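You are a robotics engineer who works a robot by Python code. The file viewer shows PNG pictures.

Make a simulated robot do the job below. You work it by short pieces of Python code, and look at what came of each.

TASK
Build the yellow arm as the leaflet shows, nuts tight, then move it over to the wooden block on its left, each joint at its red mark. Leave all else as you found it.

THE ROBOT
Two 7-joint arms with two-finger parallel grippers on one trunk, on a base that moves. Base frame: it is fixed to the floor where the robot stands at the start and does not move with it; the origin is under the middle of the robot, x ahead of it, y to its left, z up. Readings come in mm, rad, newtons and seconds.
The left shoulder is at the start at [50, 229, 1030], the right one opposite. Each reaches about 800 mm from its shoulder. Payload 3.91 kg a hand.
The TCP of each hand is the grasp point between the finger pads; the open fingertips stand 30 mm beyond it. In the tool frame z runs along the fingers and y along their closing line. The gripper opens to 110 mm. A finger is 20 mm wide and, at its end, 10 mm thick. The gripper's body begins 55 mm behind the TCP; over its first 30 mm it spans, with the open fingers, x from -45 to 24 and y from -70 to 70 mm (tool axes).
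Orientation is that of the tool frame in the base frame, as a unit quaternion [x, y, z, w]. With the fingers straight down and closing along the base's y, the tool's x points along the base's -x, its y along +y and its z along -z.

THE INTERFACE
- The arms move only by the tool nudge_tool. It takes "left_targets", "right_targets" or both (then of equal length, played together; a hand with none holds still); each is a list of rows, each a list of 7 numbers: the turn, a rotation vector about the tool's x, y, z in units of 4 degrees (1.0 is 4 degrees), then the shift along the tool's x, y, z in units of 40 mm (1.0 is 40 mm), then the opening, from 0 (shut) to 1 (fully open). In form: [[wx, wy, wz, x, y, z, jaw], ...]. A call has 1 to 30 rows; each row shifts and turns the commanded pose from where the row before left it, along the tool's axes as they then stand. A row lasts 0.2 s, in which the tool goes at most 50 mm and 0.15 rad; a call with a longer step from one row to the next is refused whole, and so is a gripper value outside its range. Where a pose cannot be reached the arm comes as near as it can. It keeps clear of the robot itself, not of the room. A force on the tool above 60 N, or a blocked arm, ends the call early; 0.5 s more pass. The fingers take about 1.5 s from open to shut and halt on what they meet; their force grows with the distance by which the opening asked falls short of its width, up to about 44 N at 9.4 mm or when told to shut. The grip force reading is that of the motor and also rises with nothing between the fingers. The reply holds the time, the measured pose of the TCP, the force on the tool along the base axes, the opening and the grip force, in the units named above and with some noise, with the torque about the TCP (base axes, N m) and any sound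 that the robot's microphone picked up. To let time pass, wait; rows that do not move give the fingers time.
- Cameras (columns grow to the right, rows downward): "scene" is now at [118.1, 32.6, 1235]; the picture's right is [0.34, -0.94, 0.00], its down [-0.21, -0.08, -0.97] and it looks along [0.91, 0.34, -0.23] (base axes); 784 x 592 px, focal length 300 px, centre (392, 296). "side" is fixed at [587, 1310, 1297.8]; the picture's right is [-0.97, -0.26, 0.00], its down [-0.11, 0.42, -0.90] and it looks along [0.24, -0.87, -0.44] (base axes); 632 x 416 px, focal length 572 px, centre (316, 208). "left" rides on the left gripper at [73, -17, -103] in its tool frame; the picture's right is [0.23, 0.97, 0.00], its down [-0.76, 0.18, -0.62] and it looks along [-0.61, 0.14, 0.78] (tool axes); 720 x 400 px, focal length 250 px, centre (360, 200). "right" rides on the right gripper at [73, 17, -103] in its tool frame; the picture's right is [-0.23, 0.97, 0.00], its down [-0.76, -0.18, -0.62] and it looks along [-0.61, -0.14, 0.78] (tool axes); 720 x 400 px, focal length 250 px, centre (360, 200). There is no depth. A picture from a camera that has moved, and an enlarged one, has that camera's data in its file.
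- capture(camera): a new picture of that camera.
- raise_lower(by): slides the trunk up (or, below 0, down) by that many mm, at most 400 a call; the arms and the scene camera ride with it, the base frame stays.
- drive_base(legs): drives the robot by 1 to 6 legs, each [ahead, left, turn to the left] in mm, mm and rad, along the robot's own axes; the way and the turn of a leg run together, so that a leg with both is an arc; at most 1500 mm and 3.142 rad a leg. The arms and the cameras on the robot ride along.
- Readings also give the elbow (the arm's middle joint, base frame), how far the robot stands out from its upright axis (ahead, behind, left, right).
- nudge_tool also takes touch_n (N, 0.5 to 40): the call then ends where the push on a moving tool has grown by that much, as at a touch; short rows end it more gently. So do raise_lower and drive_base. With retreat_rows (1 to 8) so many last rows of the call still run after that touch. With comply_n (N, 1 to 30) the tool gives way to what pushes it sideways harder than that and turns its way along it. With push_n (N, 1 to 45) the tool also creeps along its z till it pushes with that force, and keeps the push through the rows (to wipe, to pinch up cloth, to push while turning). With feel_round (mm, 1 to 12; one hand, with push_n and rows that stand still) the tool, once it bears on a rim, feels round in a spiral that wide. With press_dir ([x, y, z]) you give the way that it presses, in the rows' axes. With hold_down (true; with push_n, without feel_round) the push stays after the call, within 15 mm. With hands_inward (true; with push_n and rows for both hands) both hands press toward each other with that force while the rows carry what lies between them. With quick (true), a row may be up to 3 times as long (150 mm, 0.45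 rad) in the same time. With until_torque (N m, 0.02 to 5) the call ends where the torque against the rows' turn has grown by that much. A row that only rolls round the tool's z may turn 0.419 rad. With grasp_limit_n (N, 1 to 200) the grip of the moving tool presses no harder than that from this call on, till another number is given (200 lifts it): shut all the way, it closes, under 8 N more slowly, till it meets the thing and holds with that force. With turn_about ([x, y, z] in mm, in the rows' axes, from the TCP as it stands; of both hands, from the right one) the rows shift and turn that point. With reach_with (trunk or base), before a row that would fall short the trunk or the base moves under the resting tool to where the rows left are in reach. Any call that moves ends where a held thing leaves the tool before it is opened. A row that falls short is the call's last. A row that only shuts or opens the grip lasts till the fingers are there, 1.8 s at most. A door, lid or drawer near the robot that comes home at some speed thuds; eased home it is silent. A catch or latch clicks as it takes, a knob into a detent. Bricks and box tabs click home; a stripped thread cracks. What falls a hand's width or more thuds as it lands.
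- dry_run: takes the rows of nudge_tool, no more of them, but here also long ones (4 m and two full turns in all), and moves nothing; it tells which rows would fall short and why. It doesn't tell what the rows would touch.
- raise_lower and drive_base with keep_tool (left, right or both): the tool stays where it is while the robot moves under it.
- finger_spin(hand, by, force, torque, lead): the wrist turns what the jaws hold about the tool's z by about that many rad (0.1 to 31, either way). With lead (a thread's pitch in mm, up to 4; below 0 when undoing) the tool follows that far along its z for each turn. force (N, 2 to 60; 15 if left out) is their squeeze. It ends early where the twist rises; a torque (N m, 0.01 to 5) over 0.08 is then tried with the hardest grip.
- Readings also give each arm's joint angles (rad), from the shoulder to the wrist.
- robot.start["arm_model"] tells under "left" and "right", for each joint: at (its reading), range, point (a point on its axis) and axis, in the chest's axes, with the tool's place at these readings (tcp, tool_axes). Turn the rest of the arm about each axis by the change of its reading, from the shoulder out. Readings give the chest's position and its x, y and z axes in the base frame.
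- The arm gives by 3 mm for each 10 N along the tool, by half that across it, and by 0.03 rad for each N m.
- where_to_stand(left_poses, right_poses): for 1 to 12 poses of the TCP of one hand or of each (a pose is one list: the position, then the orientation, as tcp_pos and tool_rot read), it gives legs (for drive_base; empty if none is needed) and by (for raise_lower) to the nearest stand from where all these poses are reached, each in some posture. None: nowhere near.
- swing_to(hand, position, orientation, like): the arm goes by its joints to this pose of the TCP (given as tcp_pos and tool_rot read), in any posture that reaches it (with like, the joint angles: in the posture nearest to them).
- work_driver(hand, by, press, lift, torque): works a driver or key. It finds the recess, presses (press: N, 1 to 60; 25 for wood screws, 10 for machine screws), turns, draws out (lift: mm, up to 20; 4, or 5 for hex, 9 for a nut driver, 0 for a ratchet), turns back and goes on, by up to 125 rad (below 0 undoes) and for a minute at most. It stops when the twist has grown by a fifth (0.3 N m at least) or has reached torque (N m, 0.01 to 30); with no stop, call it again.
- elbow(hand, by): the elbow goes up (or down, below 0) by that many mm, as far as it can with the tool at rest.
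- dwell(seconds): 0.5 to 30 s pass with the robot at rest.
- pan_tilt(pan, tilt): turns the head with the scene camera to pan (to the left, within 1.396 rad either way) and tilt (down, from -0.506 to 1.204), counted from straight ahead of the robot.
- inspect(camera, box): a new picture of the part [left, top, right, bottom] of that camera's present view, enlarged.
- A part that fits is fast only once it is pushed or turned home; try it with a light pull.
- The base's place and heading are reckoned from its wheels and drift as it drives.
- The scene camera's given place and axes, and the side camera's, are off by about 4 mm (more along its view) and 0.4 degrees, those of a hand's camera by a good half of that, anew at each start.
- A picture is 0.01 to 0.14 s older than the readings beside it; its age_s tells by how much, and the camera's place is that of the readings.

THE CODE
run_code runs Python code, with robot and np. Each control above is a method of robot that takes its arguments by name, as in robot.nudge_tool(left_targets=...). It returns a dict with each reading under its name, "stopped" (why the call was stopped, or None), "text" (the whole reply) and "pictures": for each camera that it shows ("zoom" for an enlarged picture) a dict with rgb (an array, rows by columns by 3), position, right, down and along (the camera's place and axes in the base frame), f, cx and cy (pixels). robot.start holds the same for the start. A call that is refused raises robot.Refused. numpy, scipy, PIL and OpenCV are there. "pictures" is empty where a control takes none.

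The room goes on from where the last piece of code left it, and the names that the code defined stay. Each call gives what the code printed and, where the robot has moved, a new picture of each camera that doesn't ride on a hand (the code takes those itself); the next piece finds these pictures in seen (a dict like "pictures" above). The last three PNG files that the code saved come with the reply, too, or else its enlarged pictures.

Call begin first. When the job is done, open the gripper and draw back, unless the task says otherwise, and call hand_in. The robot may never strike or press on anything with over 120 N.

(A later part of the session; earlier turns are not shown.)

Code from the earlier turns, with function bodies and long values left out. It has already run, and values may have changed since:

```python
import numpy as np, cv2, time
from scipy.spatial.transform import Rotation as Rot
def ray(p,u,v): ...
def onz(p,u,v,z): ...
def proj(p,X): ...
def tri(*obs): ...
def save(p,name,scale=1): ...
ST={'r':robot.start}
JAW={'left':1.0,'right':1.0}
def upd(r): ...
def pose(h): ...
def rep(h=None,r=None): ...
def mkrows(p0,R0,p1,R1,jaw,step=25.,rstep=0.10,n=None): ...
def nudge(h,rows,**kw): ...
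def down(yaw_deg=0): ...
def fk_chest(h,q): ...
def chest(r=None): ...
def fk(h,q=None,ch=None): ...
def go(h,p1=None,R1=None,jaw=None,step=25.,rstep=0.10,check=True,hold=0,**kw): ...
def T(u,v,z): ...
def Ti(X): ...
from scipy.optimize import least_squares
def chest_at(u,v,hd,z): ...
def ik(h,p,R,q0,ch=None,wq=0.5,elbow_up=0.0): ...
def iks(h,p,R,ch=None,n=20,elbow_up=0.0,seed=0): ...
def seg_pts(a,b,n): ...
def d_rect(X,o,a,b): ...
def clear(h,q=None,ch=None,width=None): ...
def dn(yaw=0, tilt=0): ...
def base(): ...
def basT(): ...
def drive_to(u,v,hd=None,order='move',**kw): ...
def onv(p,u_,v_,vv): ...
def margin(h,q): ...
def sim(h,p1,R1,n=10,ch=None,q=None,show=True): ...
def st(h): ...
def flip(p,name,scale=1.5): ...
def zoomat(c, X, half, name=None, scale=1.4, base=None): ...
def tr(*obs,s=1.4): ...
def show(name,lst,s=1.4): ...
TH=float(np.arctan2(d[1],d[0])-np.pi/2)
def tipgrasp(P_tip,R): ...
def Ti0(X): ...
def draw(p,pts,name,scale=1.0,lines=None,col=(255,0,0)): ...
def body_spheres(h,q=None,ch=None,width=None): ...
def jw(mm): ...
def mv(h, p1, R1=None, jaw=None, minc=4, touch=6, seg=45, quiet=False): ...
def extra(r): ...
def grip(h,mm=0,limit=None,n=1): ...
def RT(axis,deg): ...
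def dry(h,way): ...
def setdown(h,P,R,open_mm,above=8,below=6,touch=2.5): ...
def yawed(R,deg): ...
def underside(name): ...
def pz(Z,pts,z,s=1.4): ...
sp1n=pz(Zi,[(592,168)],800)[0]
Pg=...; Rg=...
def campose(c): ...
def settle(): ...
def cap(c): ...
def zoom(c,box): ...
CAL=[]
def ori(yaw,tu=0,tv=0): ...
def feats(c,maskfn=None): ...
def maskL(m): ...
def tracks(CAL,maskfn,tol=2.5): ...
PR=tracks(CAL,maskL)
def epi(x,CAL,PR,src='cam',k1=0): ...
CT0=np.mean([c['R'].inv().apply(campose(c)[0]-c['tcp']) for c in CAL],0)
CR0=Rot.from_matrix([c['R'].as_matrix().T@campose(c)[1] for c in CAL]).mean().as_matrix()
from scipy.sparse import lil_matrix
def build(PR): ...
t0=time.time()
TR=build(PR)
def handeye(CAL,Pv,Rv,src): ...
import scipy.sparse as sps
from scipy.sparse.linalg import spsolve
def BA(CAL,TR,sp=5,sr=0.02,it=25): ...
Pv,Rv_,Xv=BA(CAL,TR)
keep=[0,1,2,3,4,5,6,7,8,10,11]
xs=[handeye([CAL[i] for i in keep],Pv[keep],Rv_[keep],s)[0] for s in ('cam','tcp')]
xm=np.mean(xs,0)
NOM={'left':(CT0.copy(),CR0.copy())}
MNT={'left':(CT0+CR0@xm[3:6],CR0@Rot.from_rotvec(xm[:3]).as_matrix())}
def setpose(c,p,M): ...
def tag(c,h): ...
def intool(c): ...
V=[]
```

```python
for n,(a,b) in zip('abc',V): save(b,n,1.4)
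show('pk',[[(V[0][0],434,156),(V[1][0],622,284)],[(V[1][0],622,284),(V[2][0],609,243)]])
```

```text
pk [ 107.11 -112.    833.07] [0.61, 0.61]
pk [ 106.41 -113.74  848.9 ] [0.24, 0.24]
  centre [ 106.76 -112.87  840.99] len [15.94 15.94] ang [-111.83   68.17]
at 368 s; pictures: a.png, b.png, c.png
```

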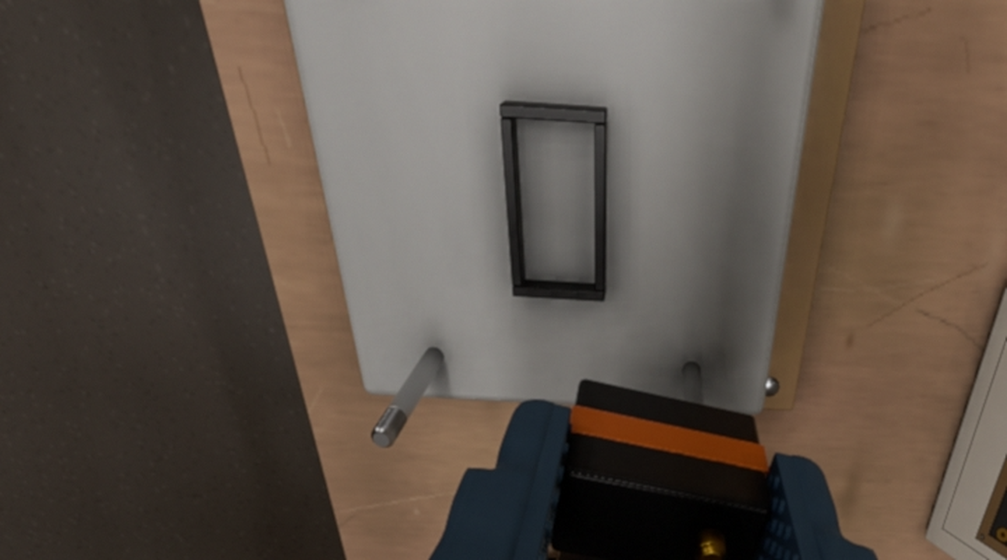

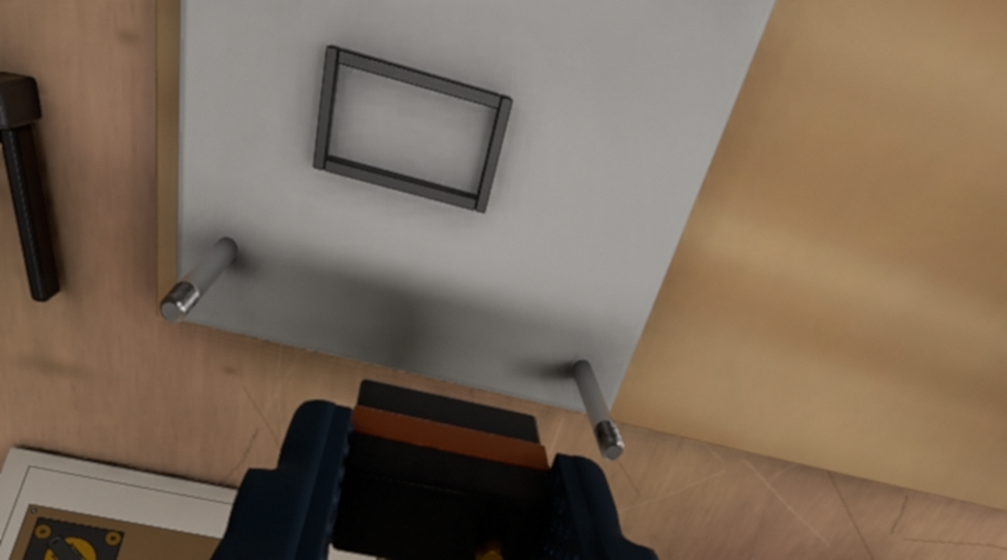

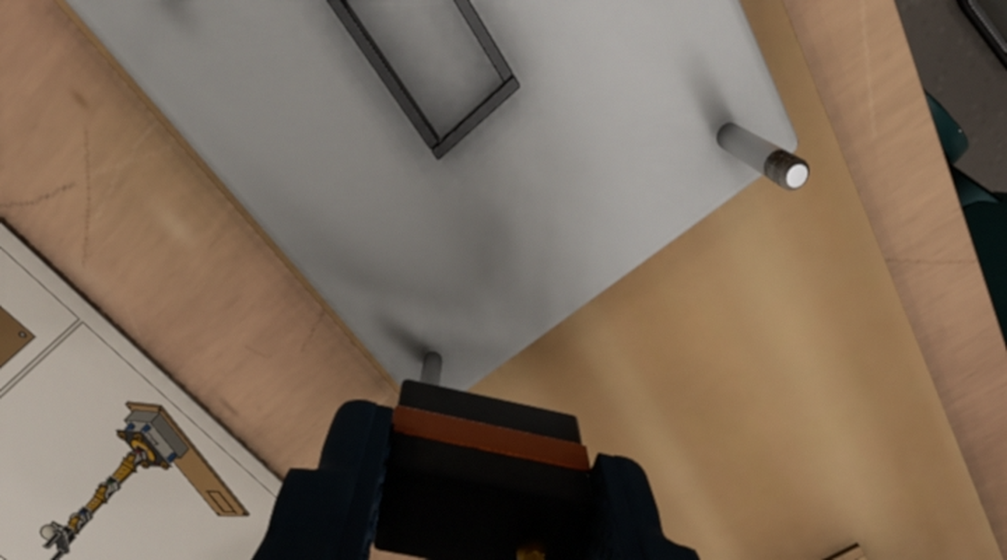

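```python
W0,W1,W2=V[0][1],V[1][1],V[2][1]
pk=show('pk',[[(W0,*a),(W1,*b)] for a,b in zip([(501,105),(607,111),(605,300),(513,296)],[(512,99),(485,212),(313,167),(327,47)])])
show('studBRbase',[[(W0,692,370),(W1,227,247)]])
for z in (829,831,833):
    for W,pts in ((W0,[(501,105),(607,111),(605,300),(513,296)]),(W1,[(512,99),(485,212),(313,167),(327,47)])):
        X=pz(W,pts,z); print(z,Ti(X.mean(0)),np.linalg.norm(np.roll(X,-1,0)-X,axis=1))
Zs=zoom('left',[300,110,430,210]); save(Zs,'a',1.4)
p,R=pose('left')
z=zoomat('scene',p+R.apply([0,0,30]),65,'b',1.2)
```

```text
pk [ 106.98 -112.26  831.33] [0.57, 0.57]
pk [ 132.64 -112.01  831.  ] [0.52, 0.52]
pk [ 132.66 -157.32  830.97] [0.83, 0.83]
pk [ 107.13 -157.05  832.92] [0.78, 0.78]
  centre [ 119.85 -134.66  831.56] len [25.66 45.31 25.61 44.82] ang [   0.57  -89.97 -180.59   90.18]
studBRbase [ 159.25 -179.14  823.82] [0.81, 0.81]
829 [ 119.09 -134.7   829.  ] [25.99 45.44 26.1  45.59]
829 [ 120.57 -135.26  829.  ] [25.85 45.98 25.69 45.64]
831 [ 119.33 -134.28  831.  ] [25.75 45.02 25.86 45.17]
831 [ 120.32 -135.23  831.  ] [25.61 45.56 25.45 45.22]
833 [ 119.58 -133.86  833.  ] [25.51 44.6  25.61 44.75]
833 [ 120.07 -135.21  833.  ] [25.37 45.14 25.21 44.8 ]
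at 368 s; pictures: a.png, b.png
```

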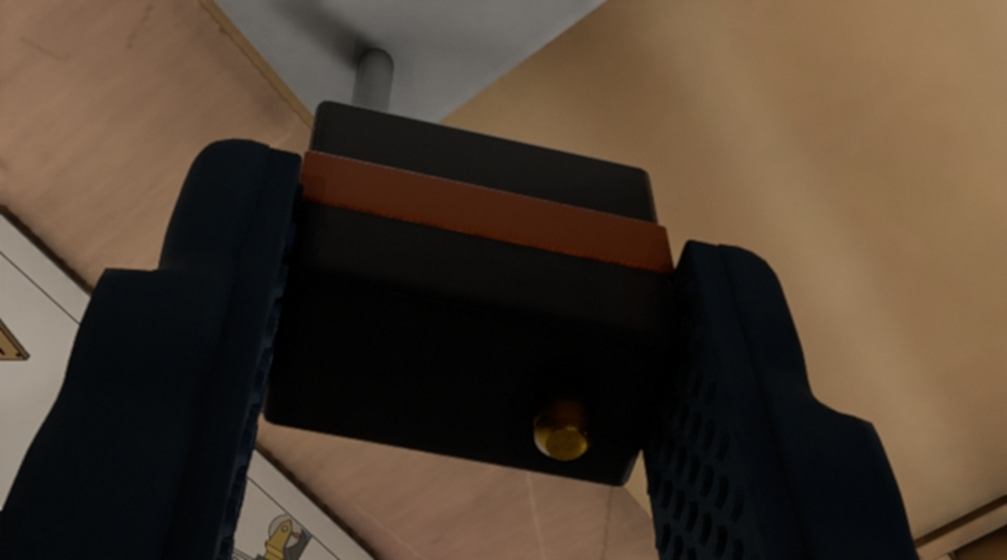

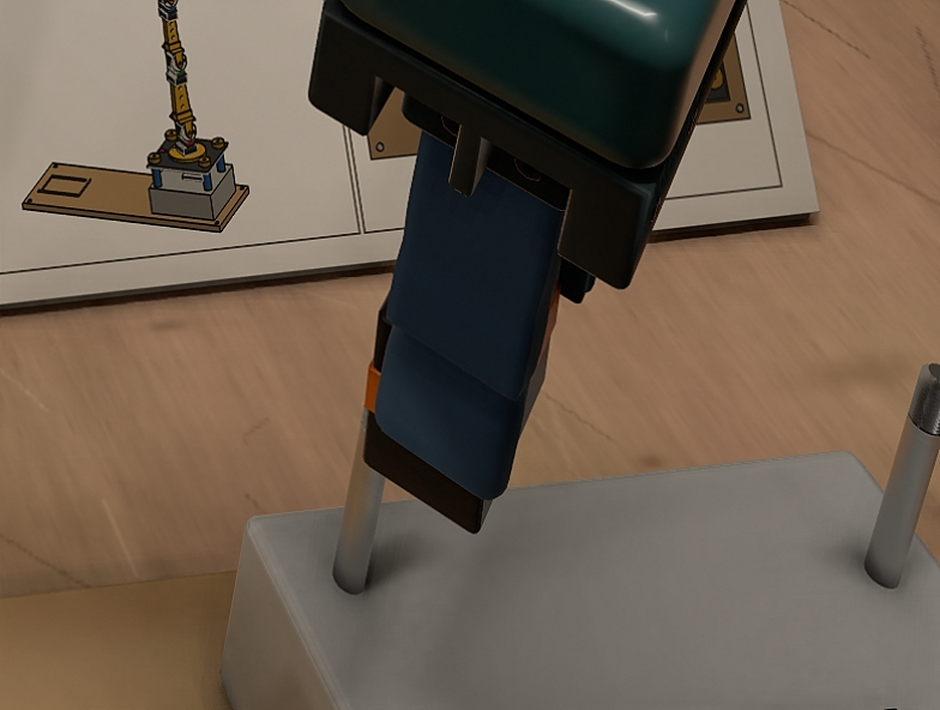

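```python
def at_pose(c,P,R):
    d=dict(c); t,M=MNT[c['hand']]; setpose(d,P+R.apply(t),R.as_matrix()@M); return d
Zg_=at_pose(Zs,Pg,Rg)
e=pz(Zg_,[(317,101),(651,169)],758); print(Ti(e),np.linalg.norm(e[1]-e[0]))
far=pz(Zg_,[(265,420),(626,486)],795); print(Ti(far),np.linalg.norm(far[1]-far[0]))
cen=(e.mean(0)+far.mean(0))/2; cen[2]=758
off=Rg.inv().apply(cen-Pg); print('servo bottom in tool',off)
def rel(h,d=(0,0,0),dR=None,step=8.,rstep=0.05,jaw=None,hold=0,**kw):
    p,R=pose(h); R1=R if dR is None else dR*R
    jaw=JAW[h] if jaw is None else jaw
    rows=mkrows(p,R,p+np.array(d,float),R1,jaw,step,rstep)+[[0,0,0,0,0,0,jaw]]*hold
    for i in range(0,len(rows),30):
        r=nudge(h,rows[i:i+30],**kw)
        if r['stopped']: break
    return r
def Tv(du,dv,dz=0): return T(du,dv,dz)-T(0,0,0)
def fine(h,P,R,n=2,tol=0.7):
    for i in range(n):
        c=cap(h); d=np.array(P)-c['tcp']; dR=R*c['R'].inv()
        if np.linalg.norm(d)<tol and dR.magnitude()<0.004: break
        rel(h,d,dR,hold=1)
    return d
yy=Rg.apply([0,1,0]); ya=np.degrees(np.arctan2(yy[1],yy[0])-TH)
Rp=yawed(Rg,90.3-ya)
PK=T(119.8,-134.7,830.5)
go('left',PK+[0,0,70]-Rp.apply(off),Rp)
go('left',PK+[0,0,8]-Rp.apply(off),Rp,step=12)
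fine('left',PK+[0,0,4]-Rp.apply(off),Rp)
c=cap('left'); print(Ti(c['tcp']+c['R'].apply(off)))
Z=zoomat('left',PK,60,base=c); draw(Z,list(pk),'a',1.4)
zoomat('scene',PK,65,'b',1.2); zoomat('side',PK+[10,0,0],53,'c',1.4)
```

```text
[[552.17 116.37 758.  ]
 [558.25 155.77 758.  ]] 39.86631536216749
[[569.52 113.94 795.  ]
 [576.08 152.23 795.  ]] 38.84115159047917
servo bottom in tool [-2.38 -0.66 52.8 ]
[ 119.15 -134.75  834.82]
at 372 s; pictures: scene, side, a.png, b.png, c.png
```

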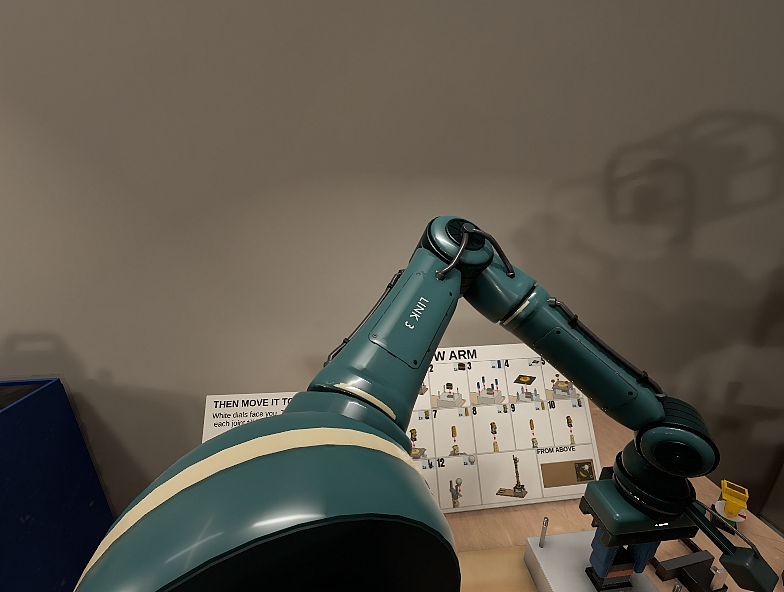

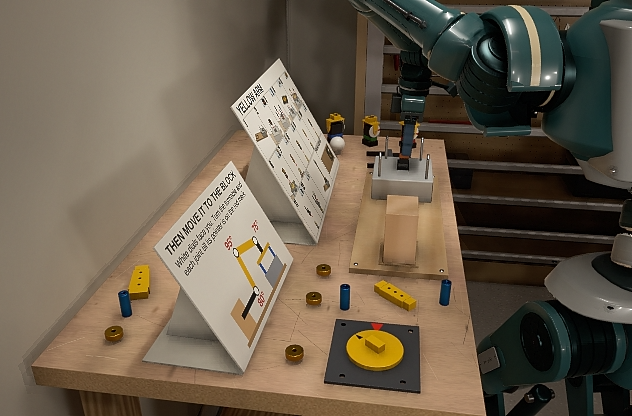

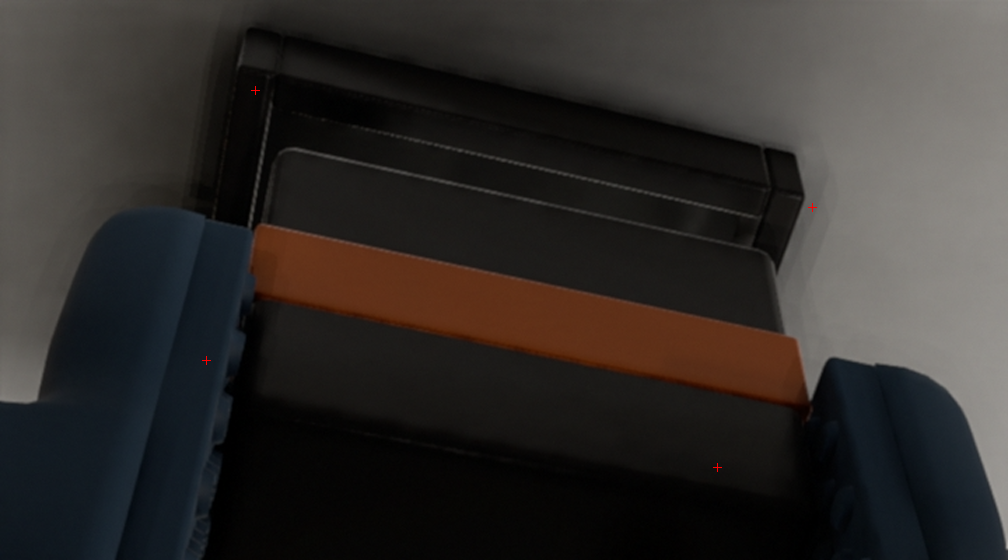

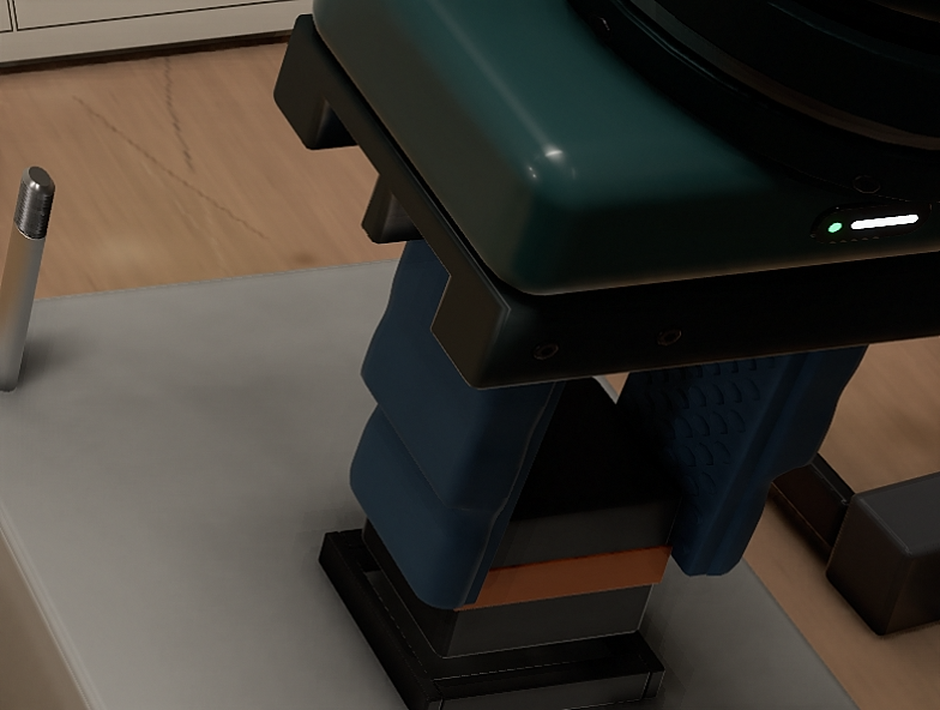

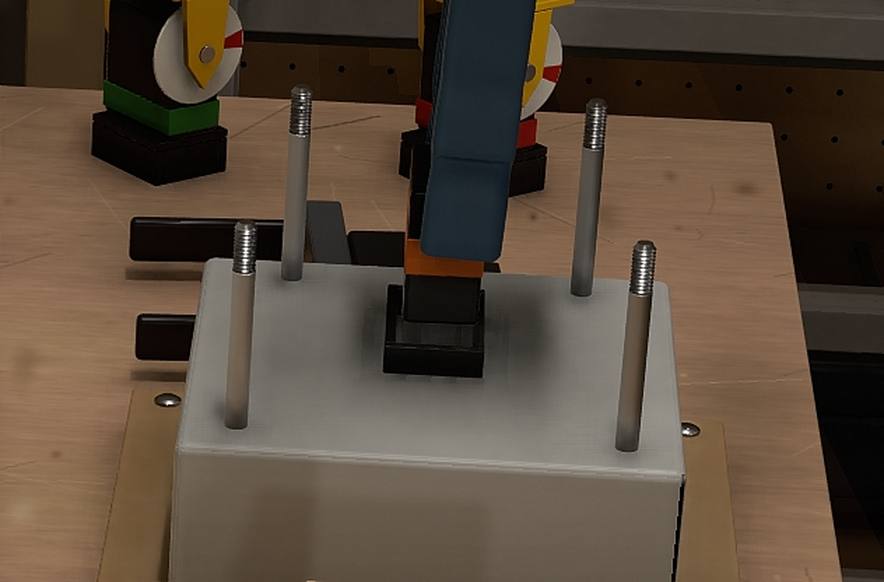

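```python
im=(255*(Z['rgb']/255.)**0.5).astype(np.uint8); save(im,'a',1.4)
print(Ti(pz(Z,[(279,148),(773,253)],834.8)))
for zz in (828,829.5,831): print(zz,Ti(pz(Z,[(241,67),(803,196)],zz)),Ti(pz(Z,[(292,113),(757,216)],zz)))
print(Ti(pz(Z,[(247,28),(795,153)],822.5)))
print(Ti(Z['position']))
```

```text
[[ 110.43 -154.51  834.8 ]
 [ 109.86 -114.91  834.8 ]]
828 [[ 107.83 -158.49  828.  ]
 [ 107.72 -112.36  828.  ]] [[ 110.61 -153.98  828.  ]
 [ 110.3  -115.44  828.  ]]
829.5 [[ 107.15 -158.46  829.5 ]
 [ 107.04 -112.77  829.5 ]] [[ 109.9  -153.99  829.5 ]
 [ 109.6  -115.82  829.5 ]]
831 [[ 106.47 -158.42  831.  ]
 [ 106.36 -113.17  831.  ]] [[ 109.2 -154.   831. ]
 [ 108.9 -116.2  831. ]]
[[ 107.02 -158.65  822.5 ]
 [ 106.7  -112.79  822.5 ]]
[  36.66 -155.03  985.09]
at 372 s; pictures: a.png
```

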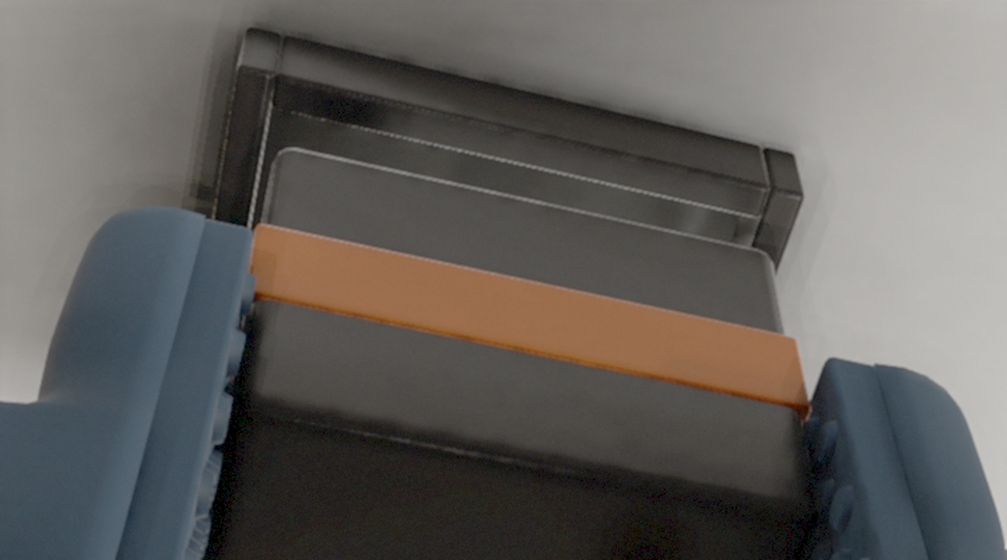

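```python
def where(h,off):
    c=cap(h); X=c['tcp']+c['R'].apply(off); r=ST['r']
    print('at',Ti(X),'F',np.array(r[h+'_contact_force']),'T',np.array(r[h+'_wrist_torque']),'w',r[h+'_grip_width']); return X
rel('left',Tv(0.9,-0.9),hold=1); where('left',off)
r=rel('left',[0,0,-14],step=1.5,touch_n=4); where('left',off)
zoomat('scene',PK,65,'b',1.2); zoomat('side',PK+[10,0,0],53,'c',1.4)
```

```text
at [ 119.6  -136.31  834.52] F [ 1.4  0.1 -0.2] T [ 0.    0.01 -0.04] w 39.5
  >> stopped in row 6 (left hand): the force on the tool changed by as much as was asked; the commanded pose now lies on the row's line, as far along as the tool got
at [ 119.35 -134.17  828.35] F [-0.3  0.5  0.5] T [ 0.    0.02 -0.02] w 39.5
at 375 s; pictures: scene, side, b.png, c.png
```

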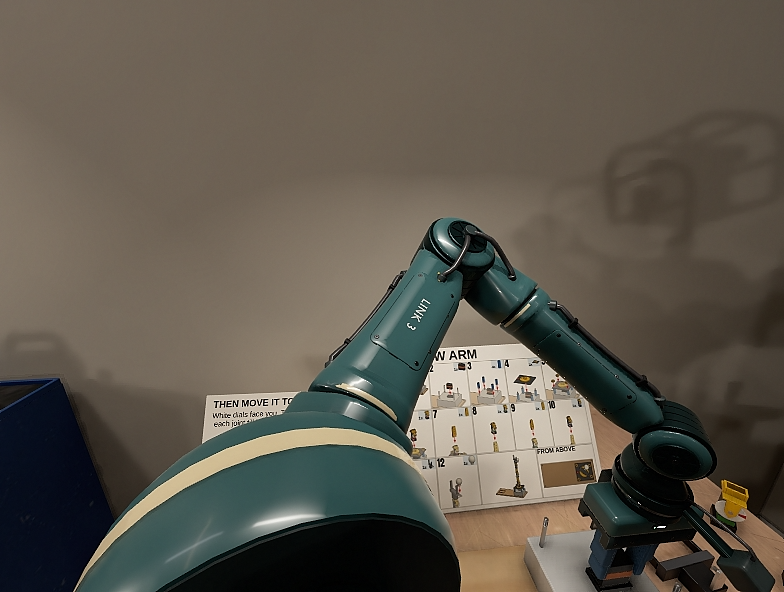

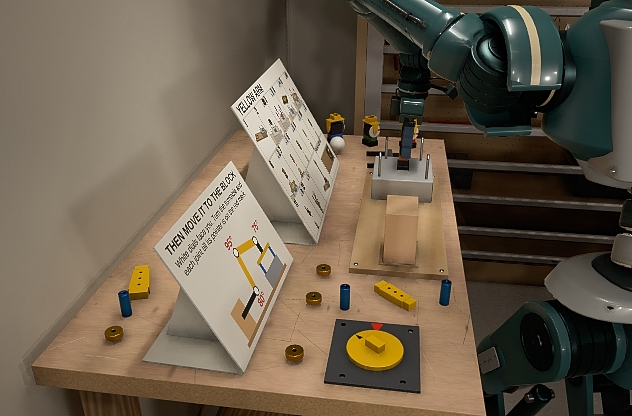

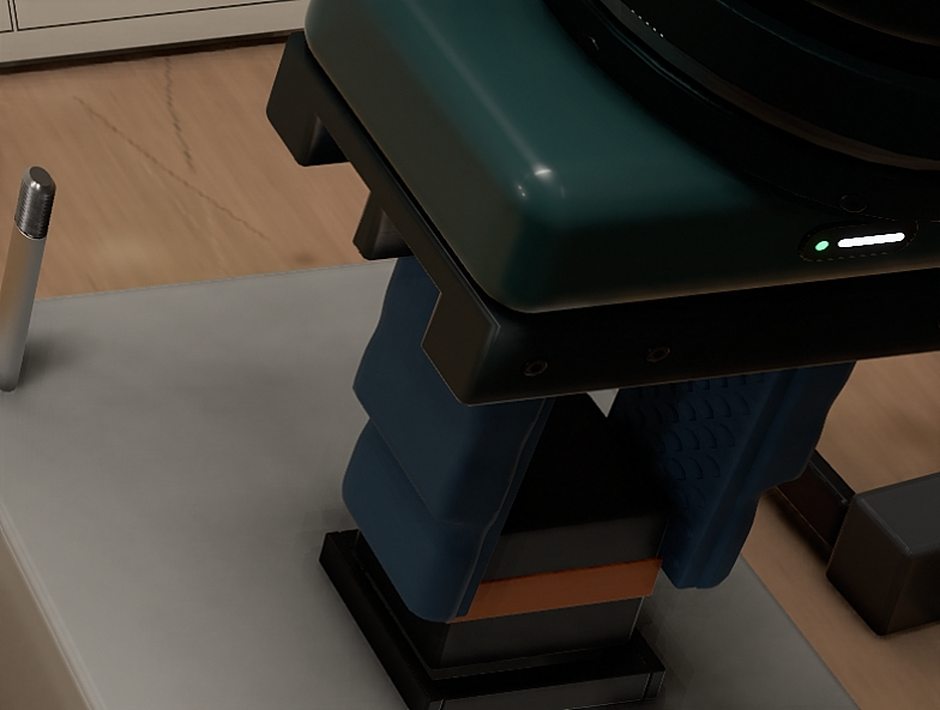

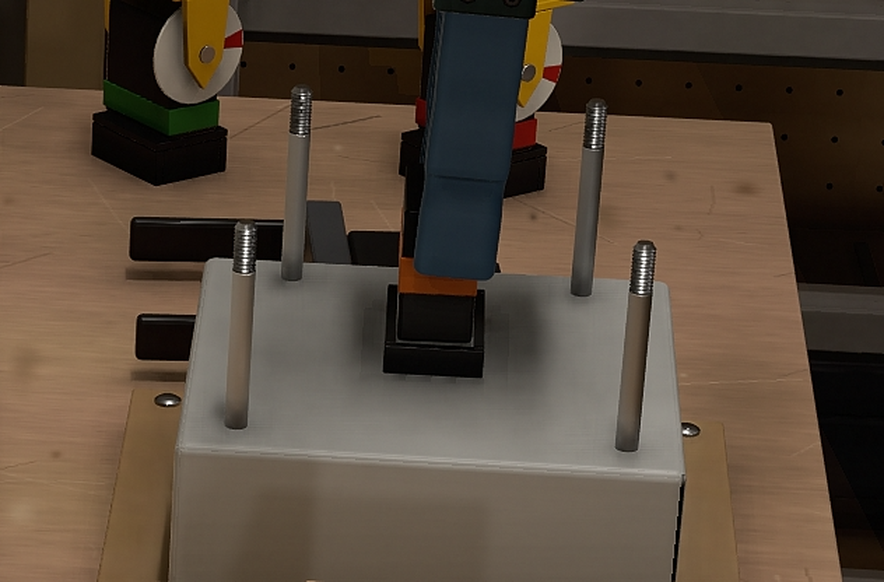

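```python
Z=zoomat('left',PK,60); save((255*(Z['rgb']/255.)**0.5).astype(np.uint8),'a',1.4)
def press(h,N,feel=None,n=5,dirw=(0,0,-1),**kw):
    p,R=pose(h); d=R.inv().apply(dirw)
    k=dict(push_n=N,press_dir=[float(x) for x in d]); k.update(kw)
    if feel: k['feel_round']=feel
    return nudge(h,[[0,0,0,0,0,0,JAW[h]]]*n,**k)
r=press('left',12,feel=2); print(r['text']); where('left',off)
zoomat('scene',PK,65,'b',1.2); zoomat('side',PK+[10,0,0],53,'c',1.4)
```

```text
>> the left tool went since the first touch: [-0.1, 0.5, -8.1]
  >> heard: snap
  >> stopped in row 5 (left hand): it sank and bears again, or is held from two sides; the commanded pose is now the measured one
t: 378.8
left_tcp_pos: [697.8, 89.5, 873.2]
left_tool_rot: [-0.045, 0.999, 0.002, 0.023]
left_contact_force: [1.1, -0.5, -0.5]
left_mean force: [-0.06, 0.07, 6.29]
left_wrist_torque: [0.02, -0.02, 0.01]
left_grip_width: 39.4
left_finger_force: 16.9
left_joint angles: [-0.991, 2.485, 0.618, 1.915, 1.841, -0.951, 2.244]
left_elbow: [801.5, 304.7, 1241.7]
right_tcp_pos: [291.0, -64.5, 1081.2]
right_tool_rot: [0.564, 0.826, -0.002, 0.0]
right_contact_force: [0.4, 0.1, -0.5]
right_mean force: [-0.03, 0.04, -0.04]
right_wrist_torque: [0.01, 0.01, -0.01]
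right_grip_width: 110.0
right_finger_force: 0.0
right_joint angles: [2.395, 0.717, -2.147, 1.799, -0.993, 1.477, -2.267]
right_elbow: [11.3, 49.4, 1288.7]
left joints allow a turn about the tool's z of: [5.236, -0.698]
the left tool went since the first touch: [-0.1, 0.5, -8.1]
trunk travel left (down, up): [-336.0, 167.0]
robot x, y, heading: [322.0, 408.8, -1.197]
stands out: [492.0, 295.0, 483.0, 493.0]
chest position: [323.4, 408.5, 1115.4]
chest axes: [[0.36, -0.933, 0.0001], [0.933, 0.36, 0.0001], [-0.0001, 0.0001, 1.0]]
head pan, tilt: [1.201, 0.302]
heard: snap
stopped in row 5 (left hand): it sank and bears again, or is held from two sides; the commanded pose is now the measured one
at [ 119.81 -135.35  820.68] F [ 1.1 -0.5 -0.5] T [ 0.02 -0.02  0.01] w 39.4
at 379 s; pictures: scene, side, a.png, b.png, c.png
```

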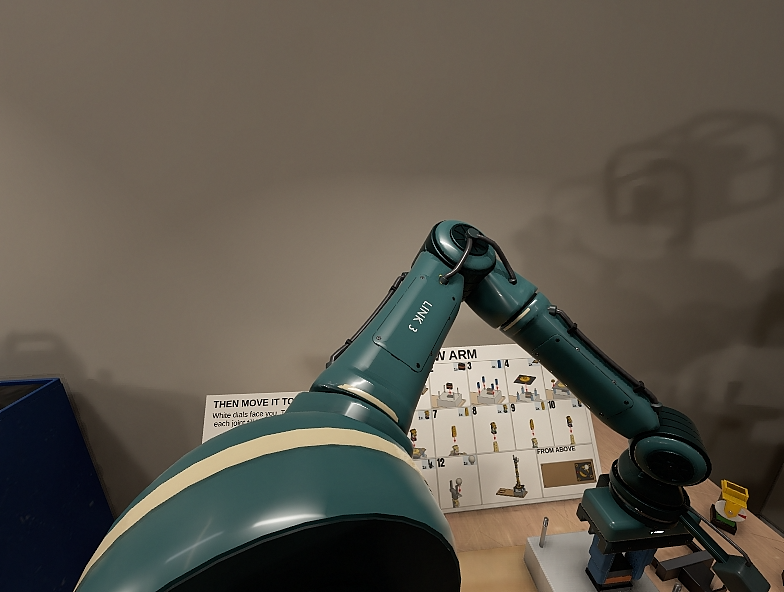

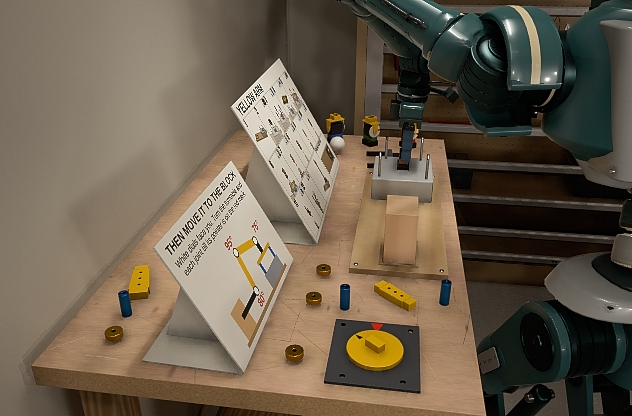

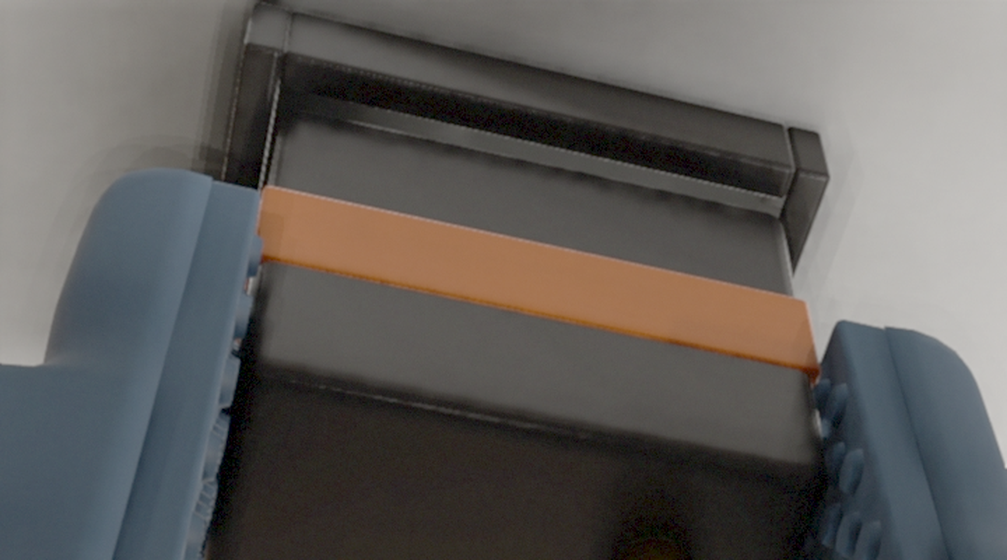

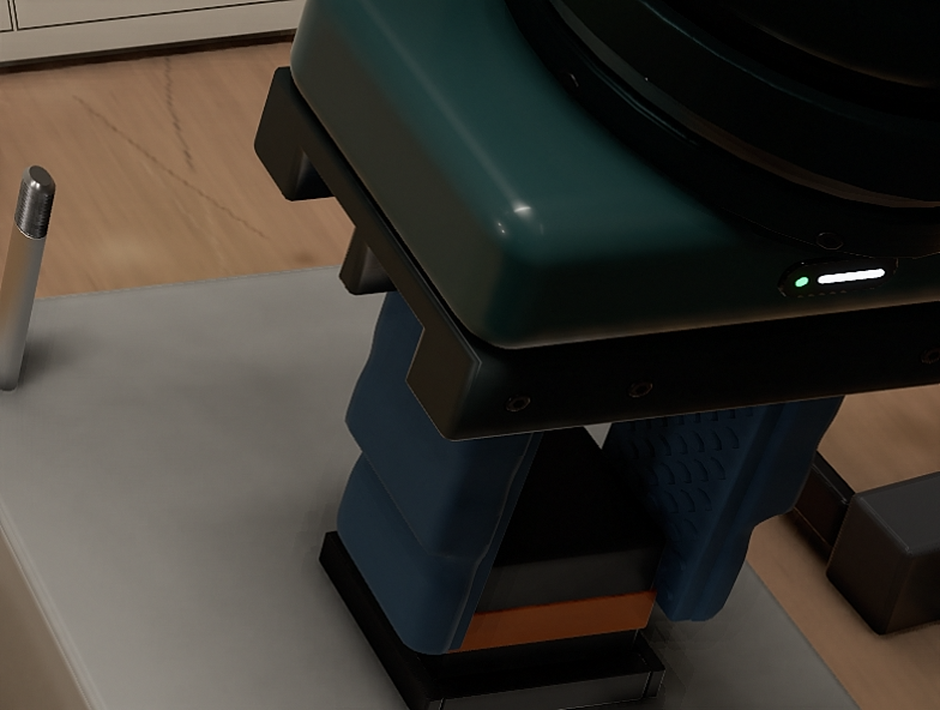

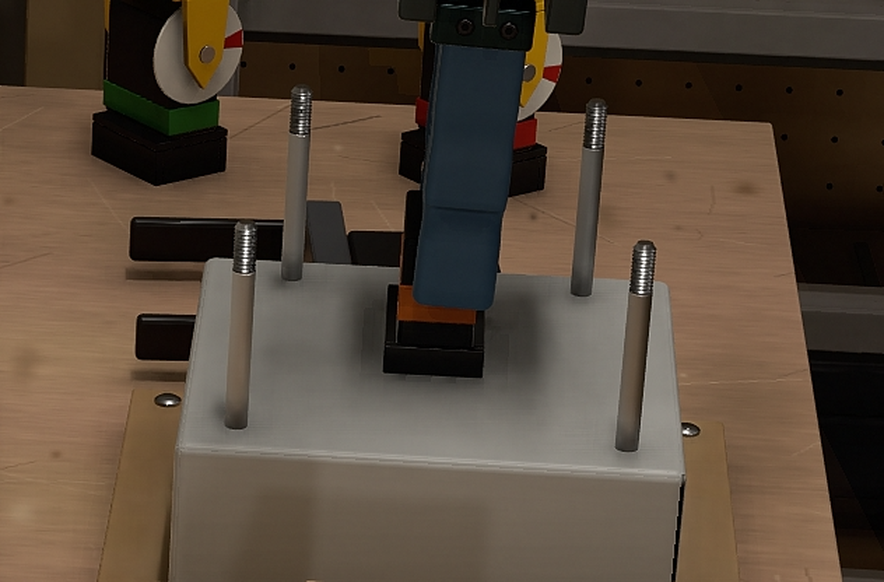

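```python
def pull(h,N=3,d=3):
    z0=pose(h)[0][2]; r=rel(h,[0,0,d],step=0.5,touch_n=N); print('pull: stopped' if r['stopped'] else 'pull: FREE', round(pose(h)[0][2]-z0,1)); return bool(r['stopped'])
pull('left')
nudge('left',[[0,0,0,0,0,0,jw(62)]]*3)
rel('left',[0,0,70],step=15)
V=[]
for u,v,z,yaw in [(150,-125,990,0),(118,-160,990,-90),(85,-125,990,-175)]:
    try: go('left',T(u,v,z),dn(yaw),jaw=1.0)
    except Exception as e: print(e); continue
    settle()
    c=cap('left'); V.append(zoomat('left',T(120,-125,865),130,base=c))
for n,a in zip('abc',V): save(a,n,1.4)
```

```text
>> stopped in row 5 (left hand): the force on the tool changed by as much as was asked; the commanded pose now lies on the row's line, as far along as the tool got
pull: stopped 0.0
at 393 s; pictures: scene, side, a.png, b.png, c.png
```

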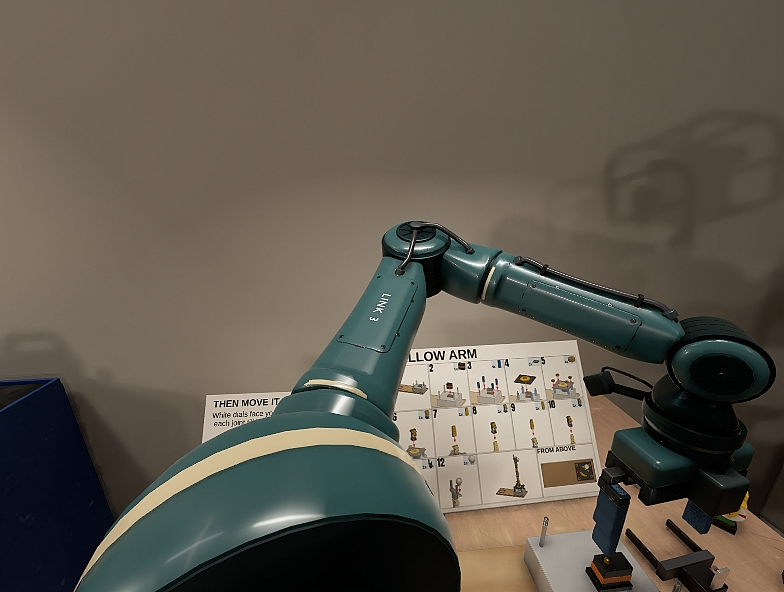

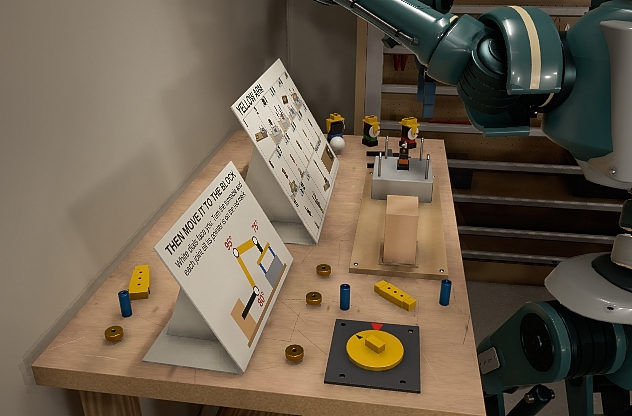

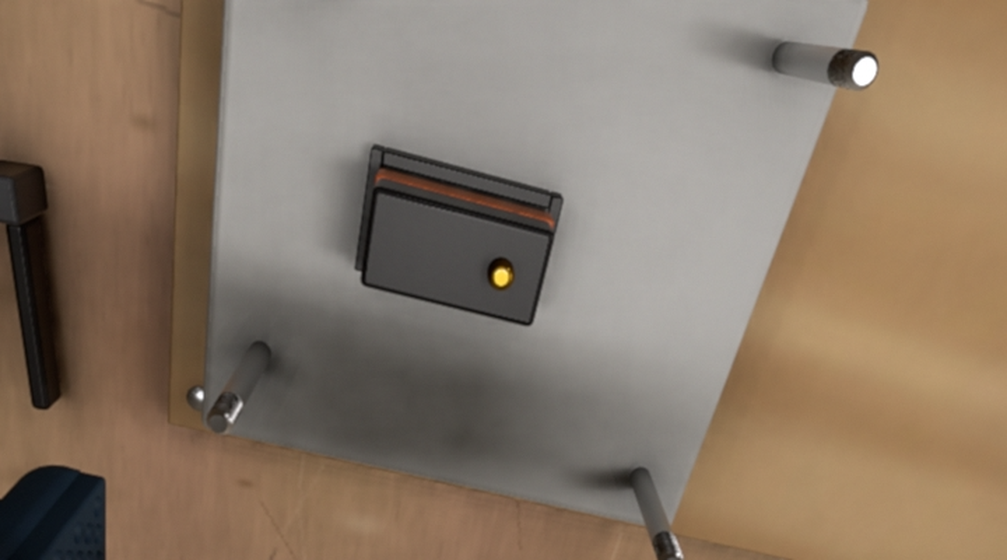

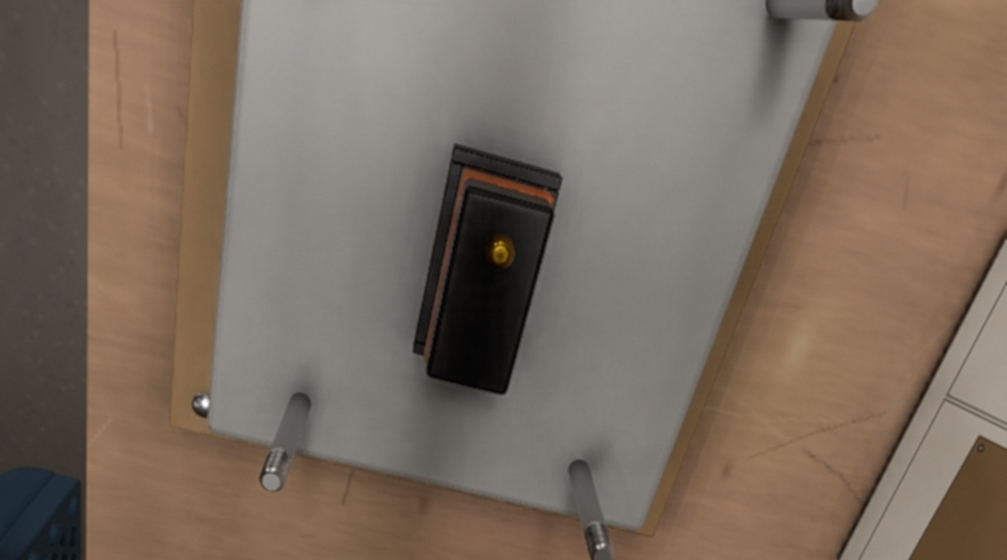

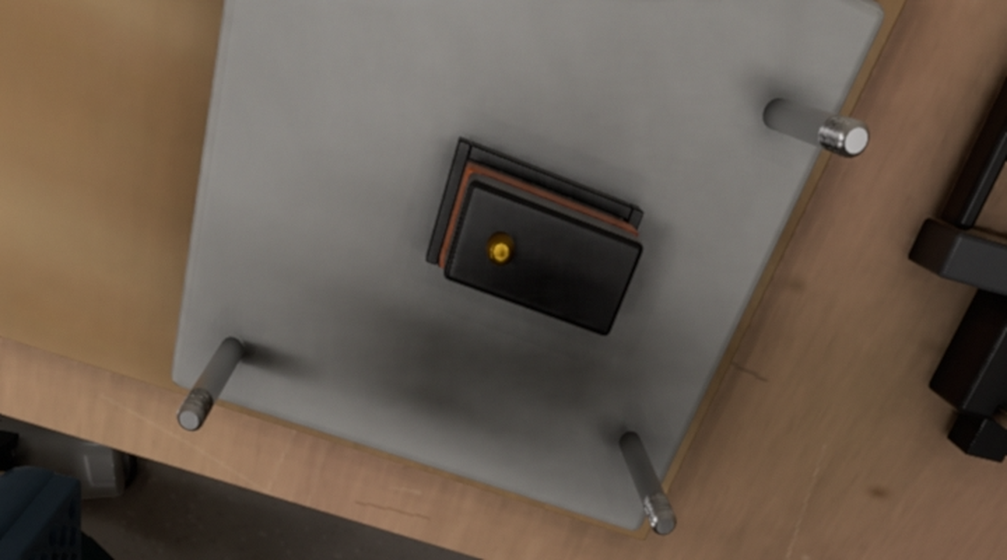

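```python
A_,B_,C_=V
sFL=show('FL',[[(A_,865,70),(C_,190,419)]])[0]
sBR=show('BR',[[(A_,217,422),(C_,855,141)]])[0]
sFR=show('FR',[[(B_,271,481),(C_,663,522)]])[0]
sh=show('shaft',[[(A_,502,276),(B_,500,253),(C_,501,252)]])[0]
zt=(sFL[2]+sBR[2]+sFR[2])/3
sBL=pz(B_,[(864,4)],zt)[0]; print(Ti(sBL))
go('left',T(150,-100,1000),dn(-90),jaw=jw(45))
go('left',T(330,100,1110),dn(-60))
R1=dn(-60); 
go('left',T(520,190,1090),R1); 
r=upd(robot.elbow(hand='left',by=60)); st('left')
q=sim('left',sp1n+[0,0,120],R1,3);q=sim('left',sp1n+[0,0,12],R1,4,q=q)
```

```text
FL [ 69.47 -70.93 878.34] [0.51, 0.51]
BR [ 158.79 -180.09  877.75] [0.67, 0.67]
FR [  79.85 -178.96  879.29] [0.64, 0.64]
shaft [ 119.03 -125.24  865.41] [0.54, 0.09, 0.56]
[168.93 -71.22 878.46]
left T [ 520.02  188.61 1090.4 ] x [-0.496, 0.868, -0.001] z [0.003, 0.001, -1.0] F [-0.1 -0.6 -0.6] w 44.8 f 0.1 q [ 0.23  2.15 -0.67  1.08  2.24 -1.54 -0.53] cz 1116.3
1 [ 0.29  2.12 -0.79  1.2   2.23 -1.4  -0.49] 0.0 0.0 {'sign1': (59, 'finger'), 'sign2': (95, 'finger'), 'wall': (23, 'body')}
2 [ 0.31  2.06 -0.89  1.26  2.21 -1.26 -0.47] 0.0 0.0 {'sign1': (25, 'body'), 'sign2': (70, 'finger'), 'wall': (26, 'body')}
3 [ 0.3   1.99 -0.97  1.29  2.19 -1.13 -0.45] 0.0 0.0 {'sign1': (20, 'body'), 'sign2': (52, 'body'), 'wall': (29, 'body')}
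1 [ 0.29  1.95 -1.    1.29  2.18 -1.08 -0.44] 0.0 0.0 {'sign1': (31, 'body'), 'sign2': (41, 'body'), 'wall': (29, 'body')}
2 [ 0.28  1.9  -1.02  1.27  2.17 -1.03 -0.44] 0.0 0.0 {'sign1': (44, 'body'), 'sign2': (24, 'cam'), 'wall': (29, 'body')}
3 [ 0.27  1.85 -1.04  1.25  2.15 -0.99 -0.44] 0.0 0.0 {'sign1': (43, 'wristj'), 'sign2': (11, 'cam'), 'wall': (29, 'body')}
4 [ 0.25  1.79 -1.05  1.22  2.14 -0.95 -0.44] 0.0 0.0 {'sign1': (39, 'fore'), 'sign2': (16, 'cam'), 'wall': (29, 'body')}
at 403 s; pictures: scene, side
```

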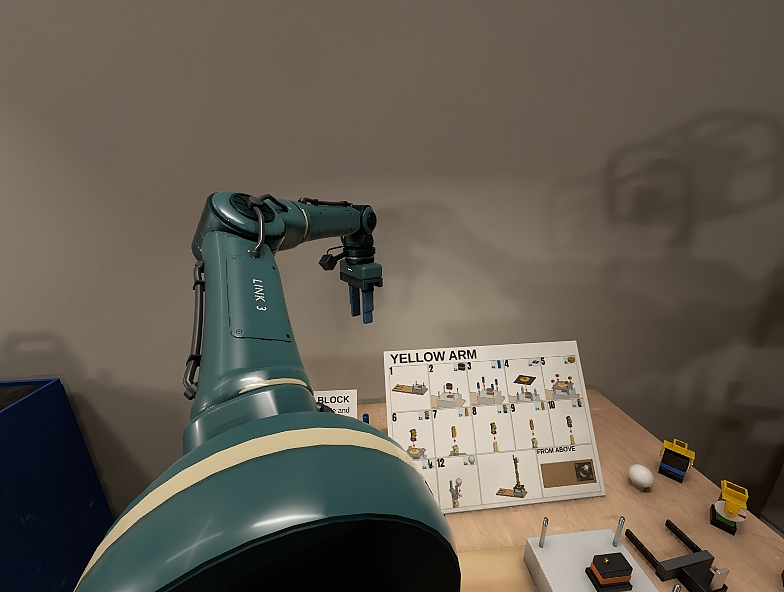

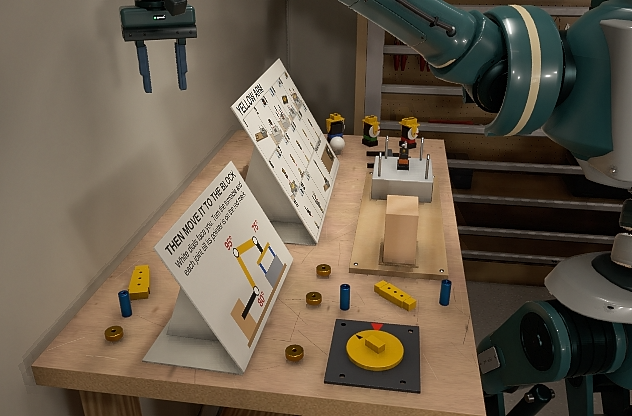

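```python
R1=dn(-66)
ok=mv('left',sp1n+Tv(4,0,140),R1,touch=None,quiet=True)
ok=ok and mv('left',sp1n+[0,0,50],R1,quiet=True); st('left'); print(clear('left'))
settle()
Z=zoomat('left',sp1n,60); draw(Z,[sp1n],'a',1.4)
```

```text
left T [509.74 189.28 850.1 ] x [-0.404, 0.915, -0.001] z [0.003, 0.0, -1.0] F [-0.8 -0.1  1.2] w 44.8 f 0.0 q [ 0.33  1.86 -1.06  1.27  2.12 -1.02 -0.53] cz 1116.5
{'sign1': (43, 'wristj'), 'sign2': (21, 'cam'), 'wall': (28, 'body')}
at 412 s; pictures: scene, side, a.png
```

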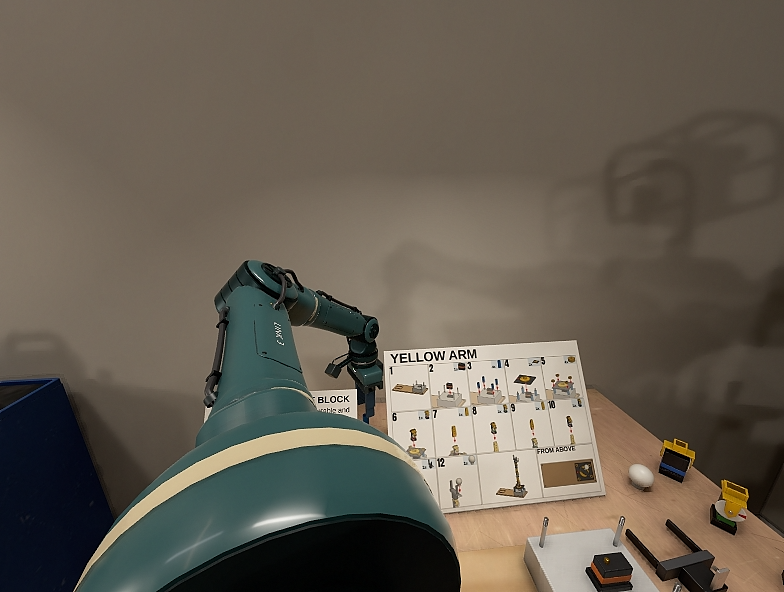

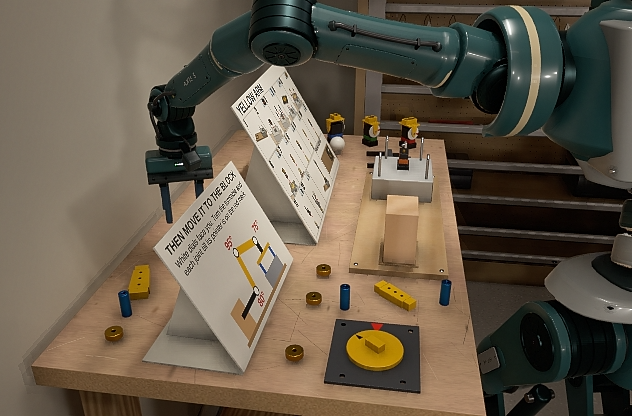

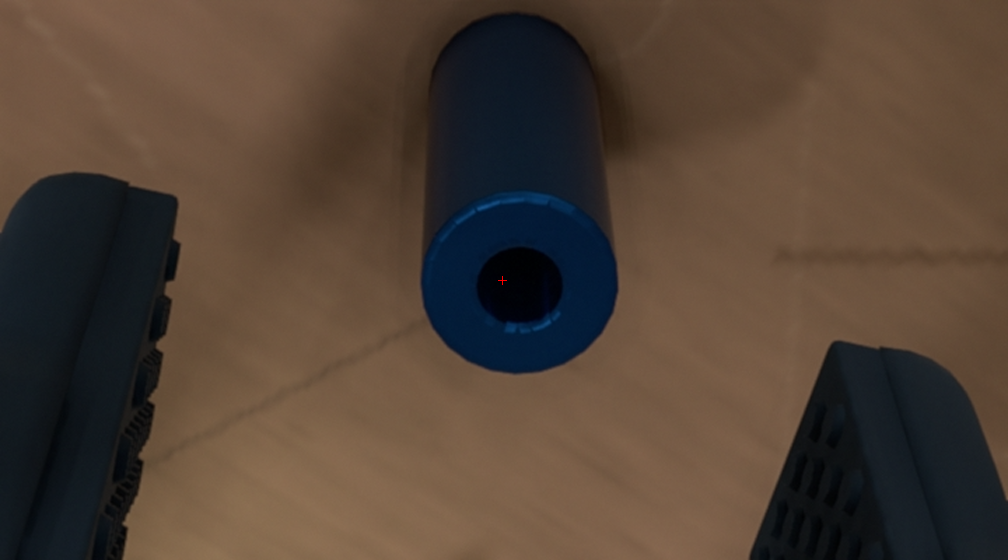

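```python
X=pz(Z,[(520,285)],800)[0]; print(Ti(X))
rel('left',np.r_[(X-Z['tcp'])[:2],0],hold=1)
r=rel('left',[0,0,810-Z['tcp'][2]],step=8,touch_n=4); print(clear('left'))
if not r['stopped']:
    grip('left',0,12)
    c=cap('left'); Pg,Rg=c['tcp'],c['R']; print(Ti(Pg))
    Zs=zoomat('left',X,60,'a',base=c)
    ok=mv('left',X+Tv(4,0,70),R1,quiet=True)
    ok=ok and mv('left',X+Tv(4,0,180),R1,touch=None,quiet=True)
    ok=ok and mv('left',X+Tv(4,0,310),R1,touch=None,quiet=True)
    st('left')
    Zs2=zoom('left',[300,110,420,177]); save(Zs2,'b',1.4)
```

```text
[512.97 189.78 800.  ]
{'sign1': (42, 'fore'), 'sign2': (24, 'cam'), 'wall': (25, 'body')}
grip 14.4 10.6 F [1.0, 0.5, 0.4] None
[513.5  190.6  810.38]
left T [ 514.7   189.77 1109.5 ] x [-0.409, 0.913, -0.004] z [0.006, -0.002, -1.0] F [ 1.1 -0.5 -1.3] w 14.4 f 10.4 q [ 0.23  2.18 -0.64  1.06  2.25 -1.58 -0.63] cz 1115.4
at 427 s; pictures: scene, side, a.png, b.png
```

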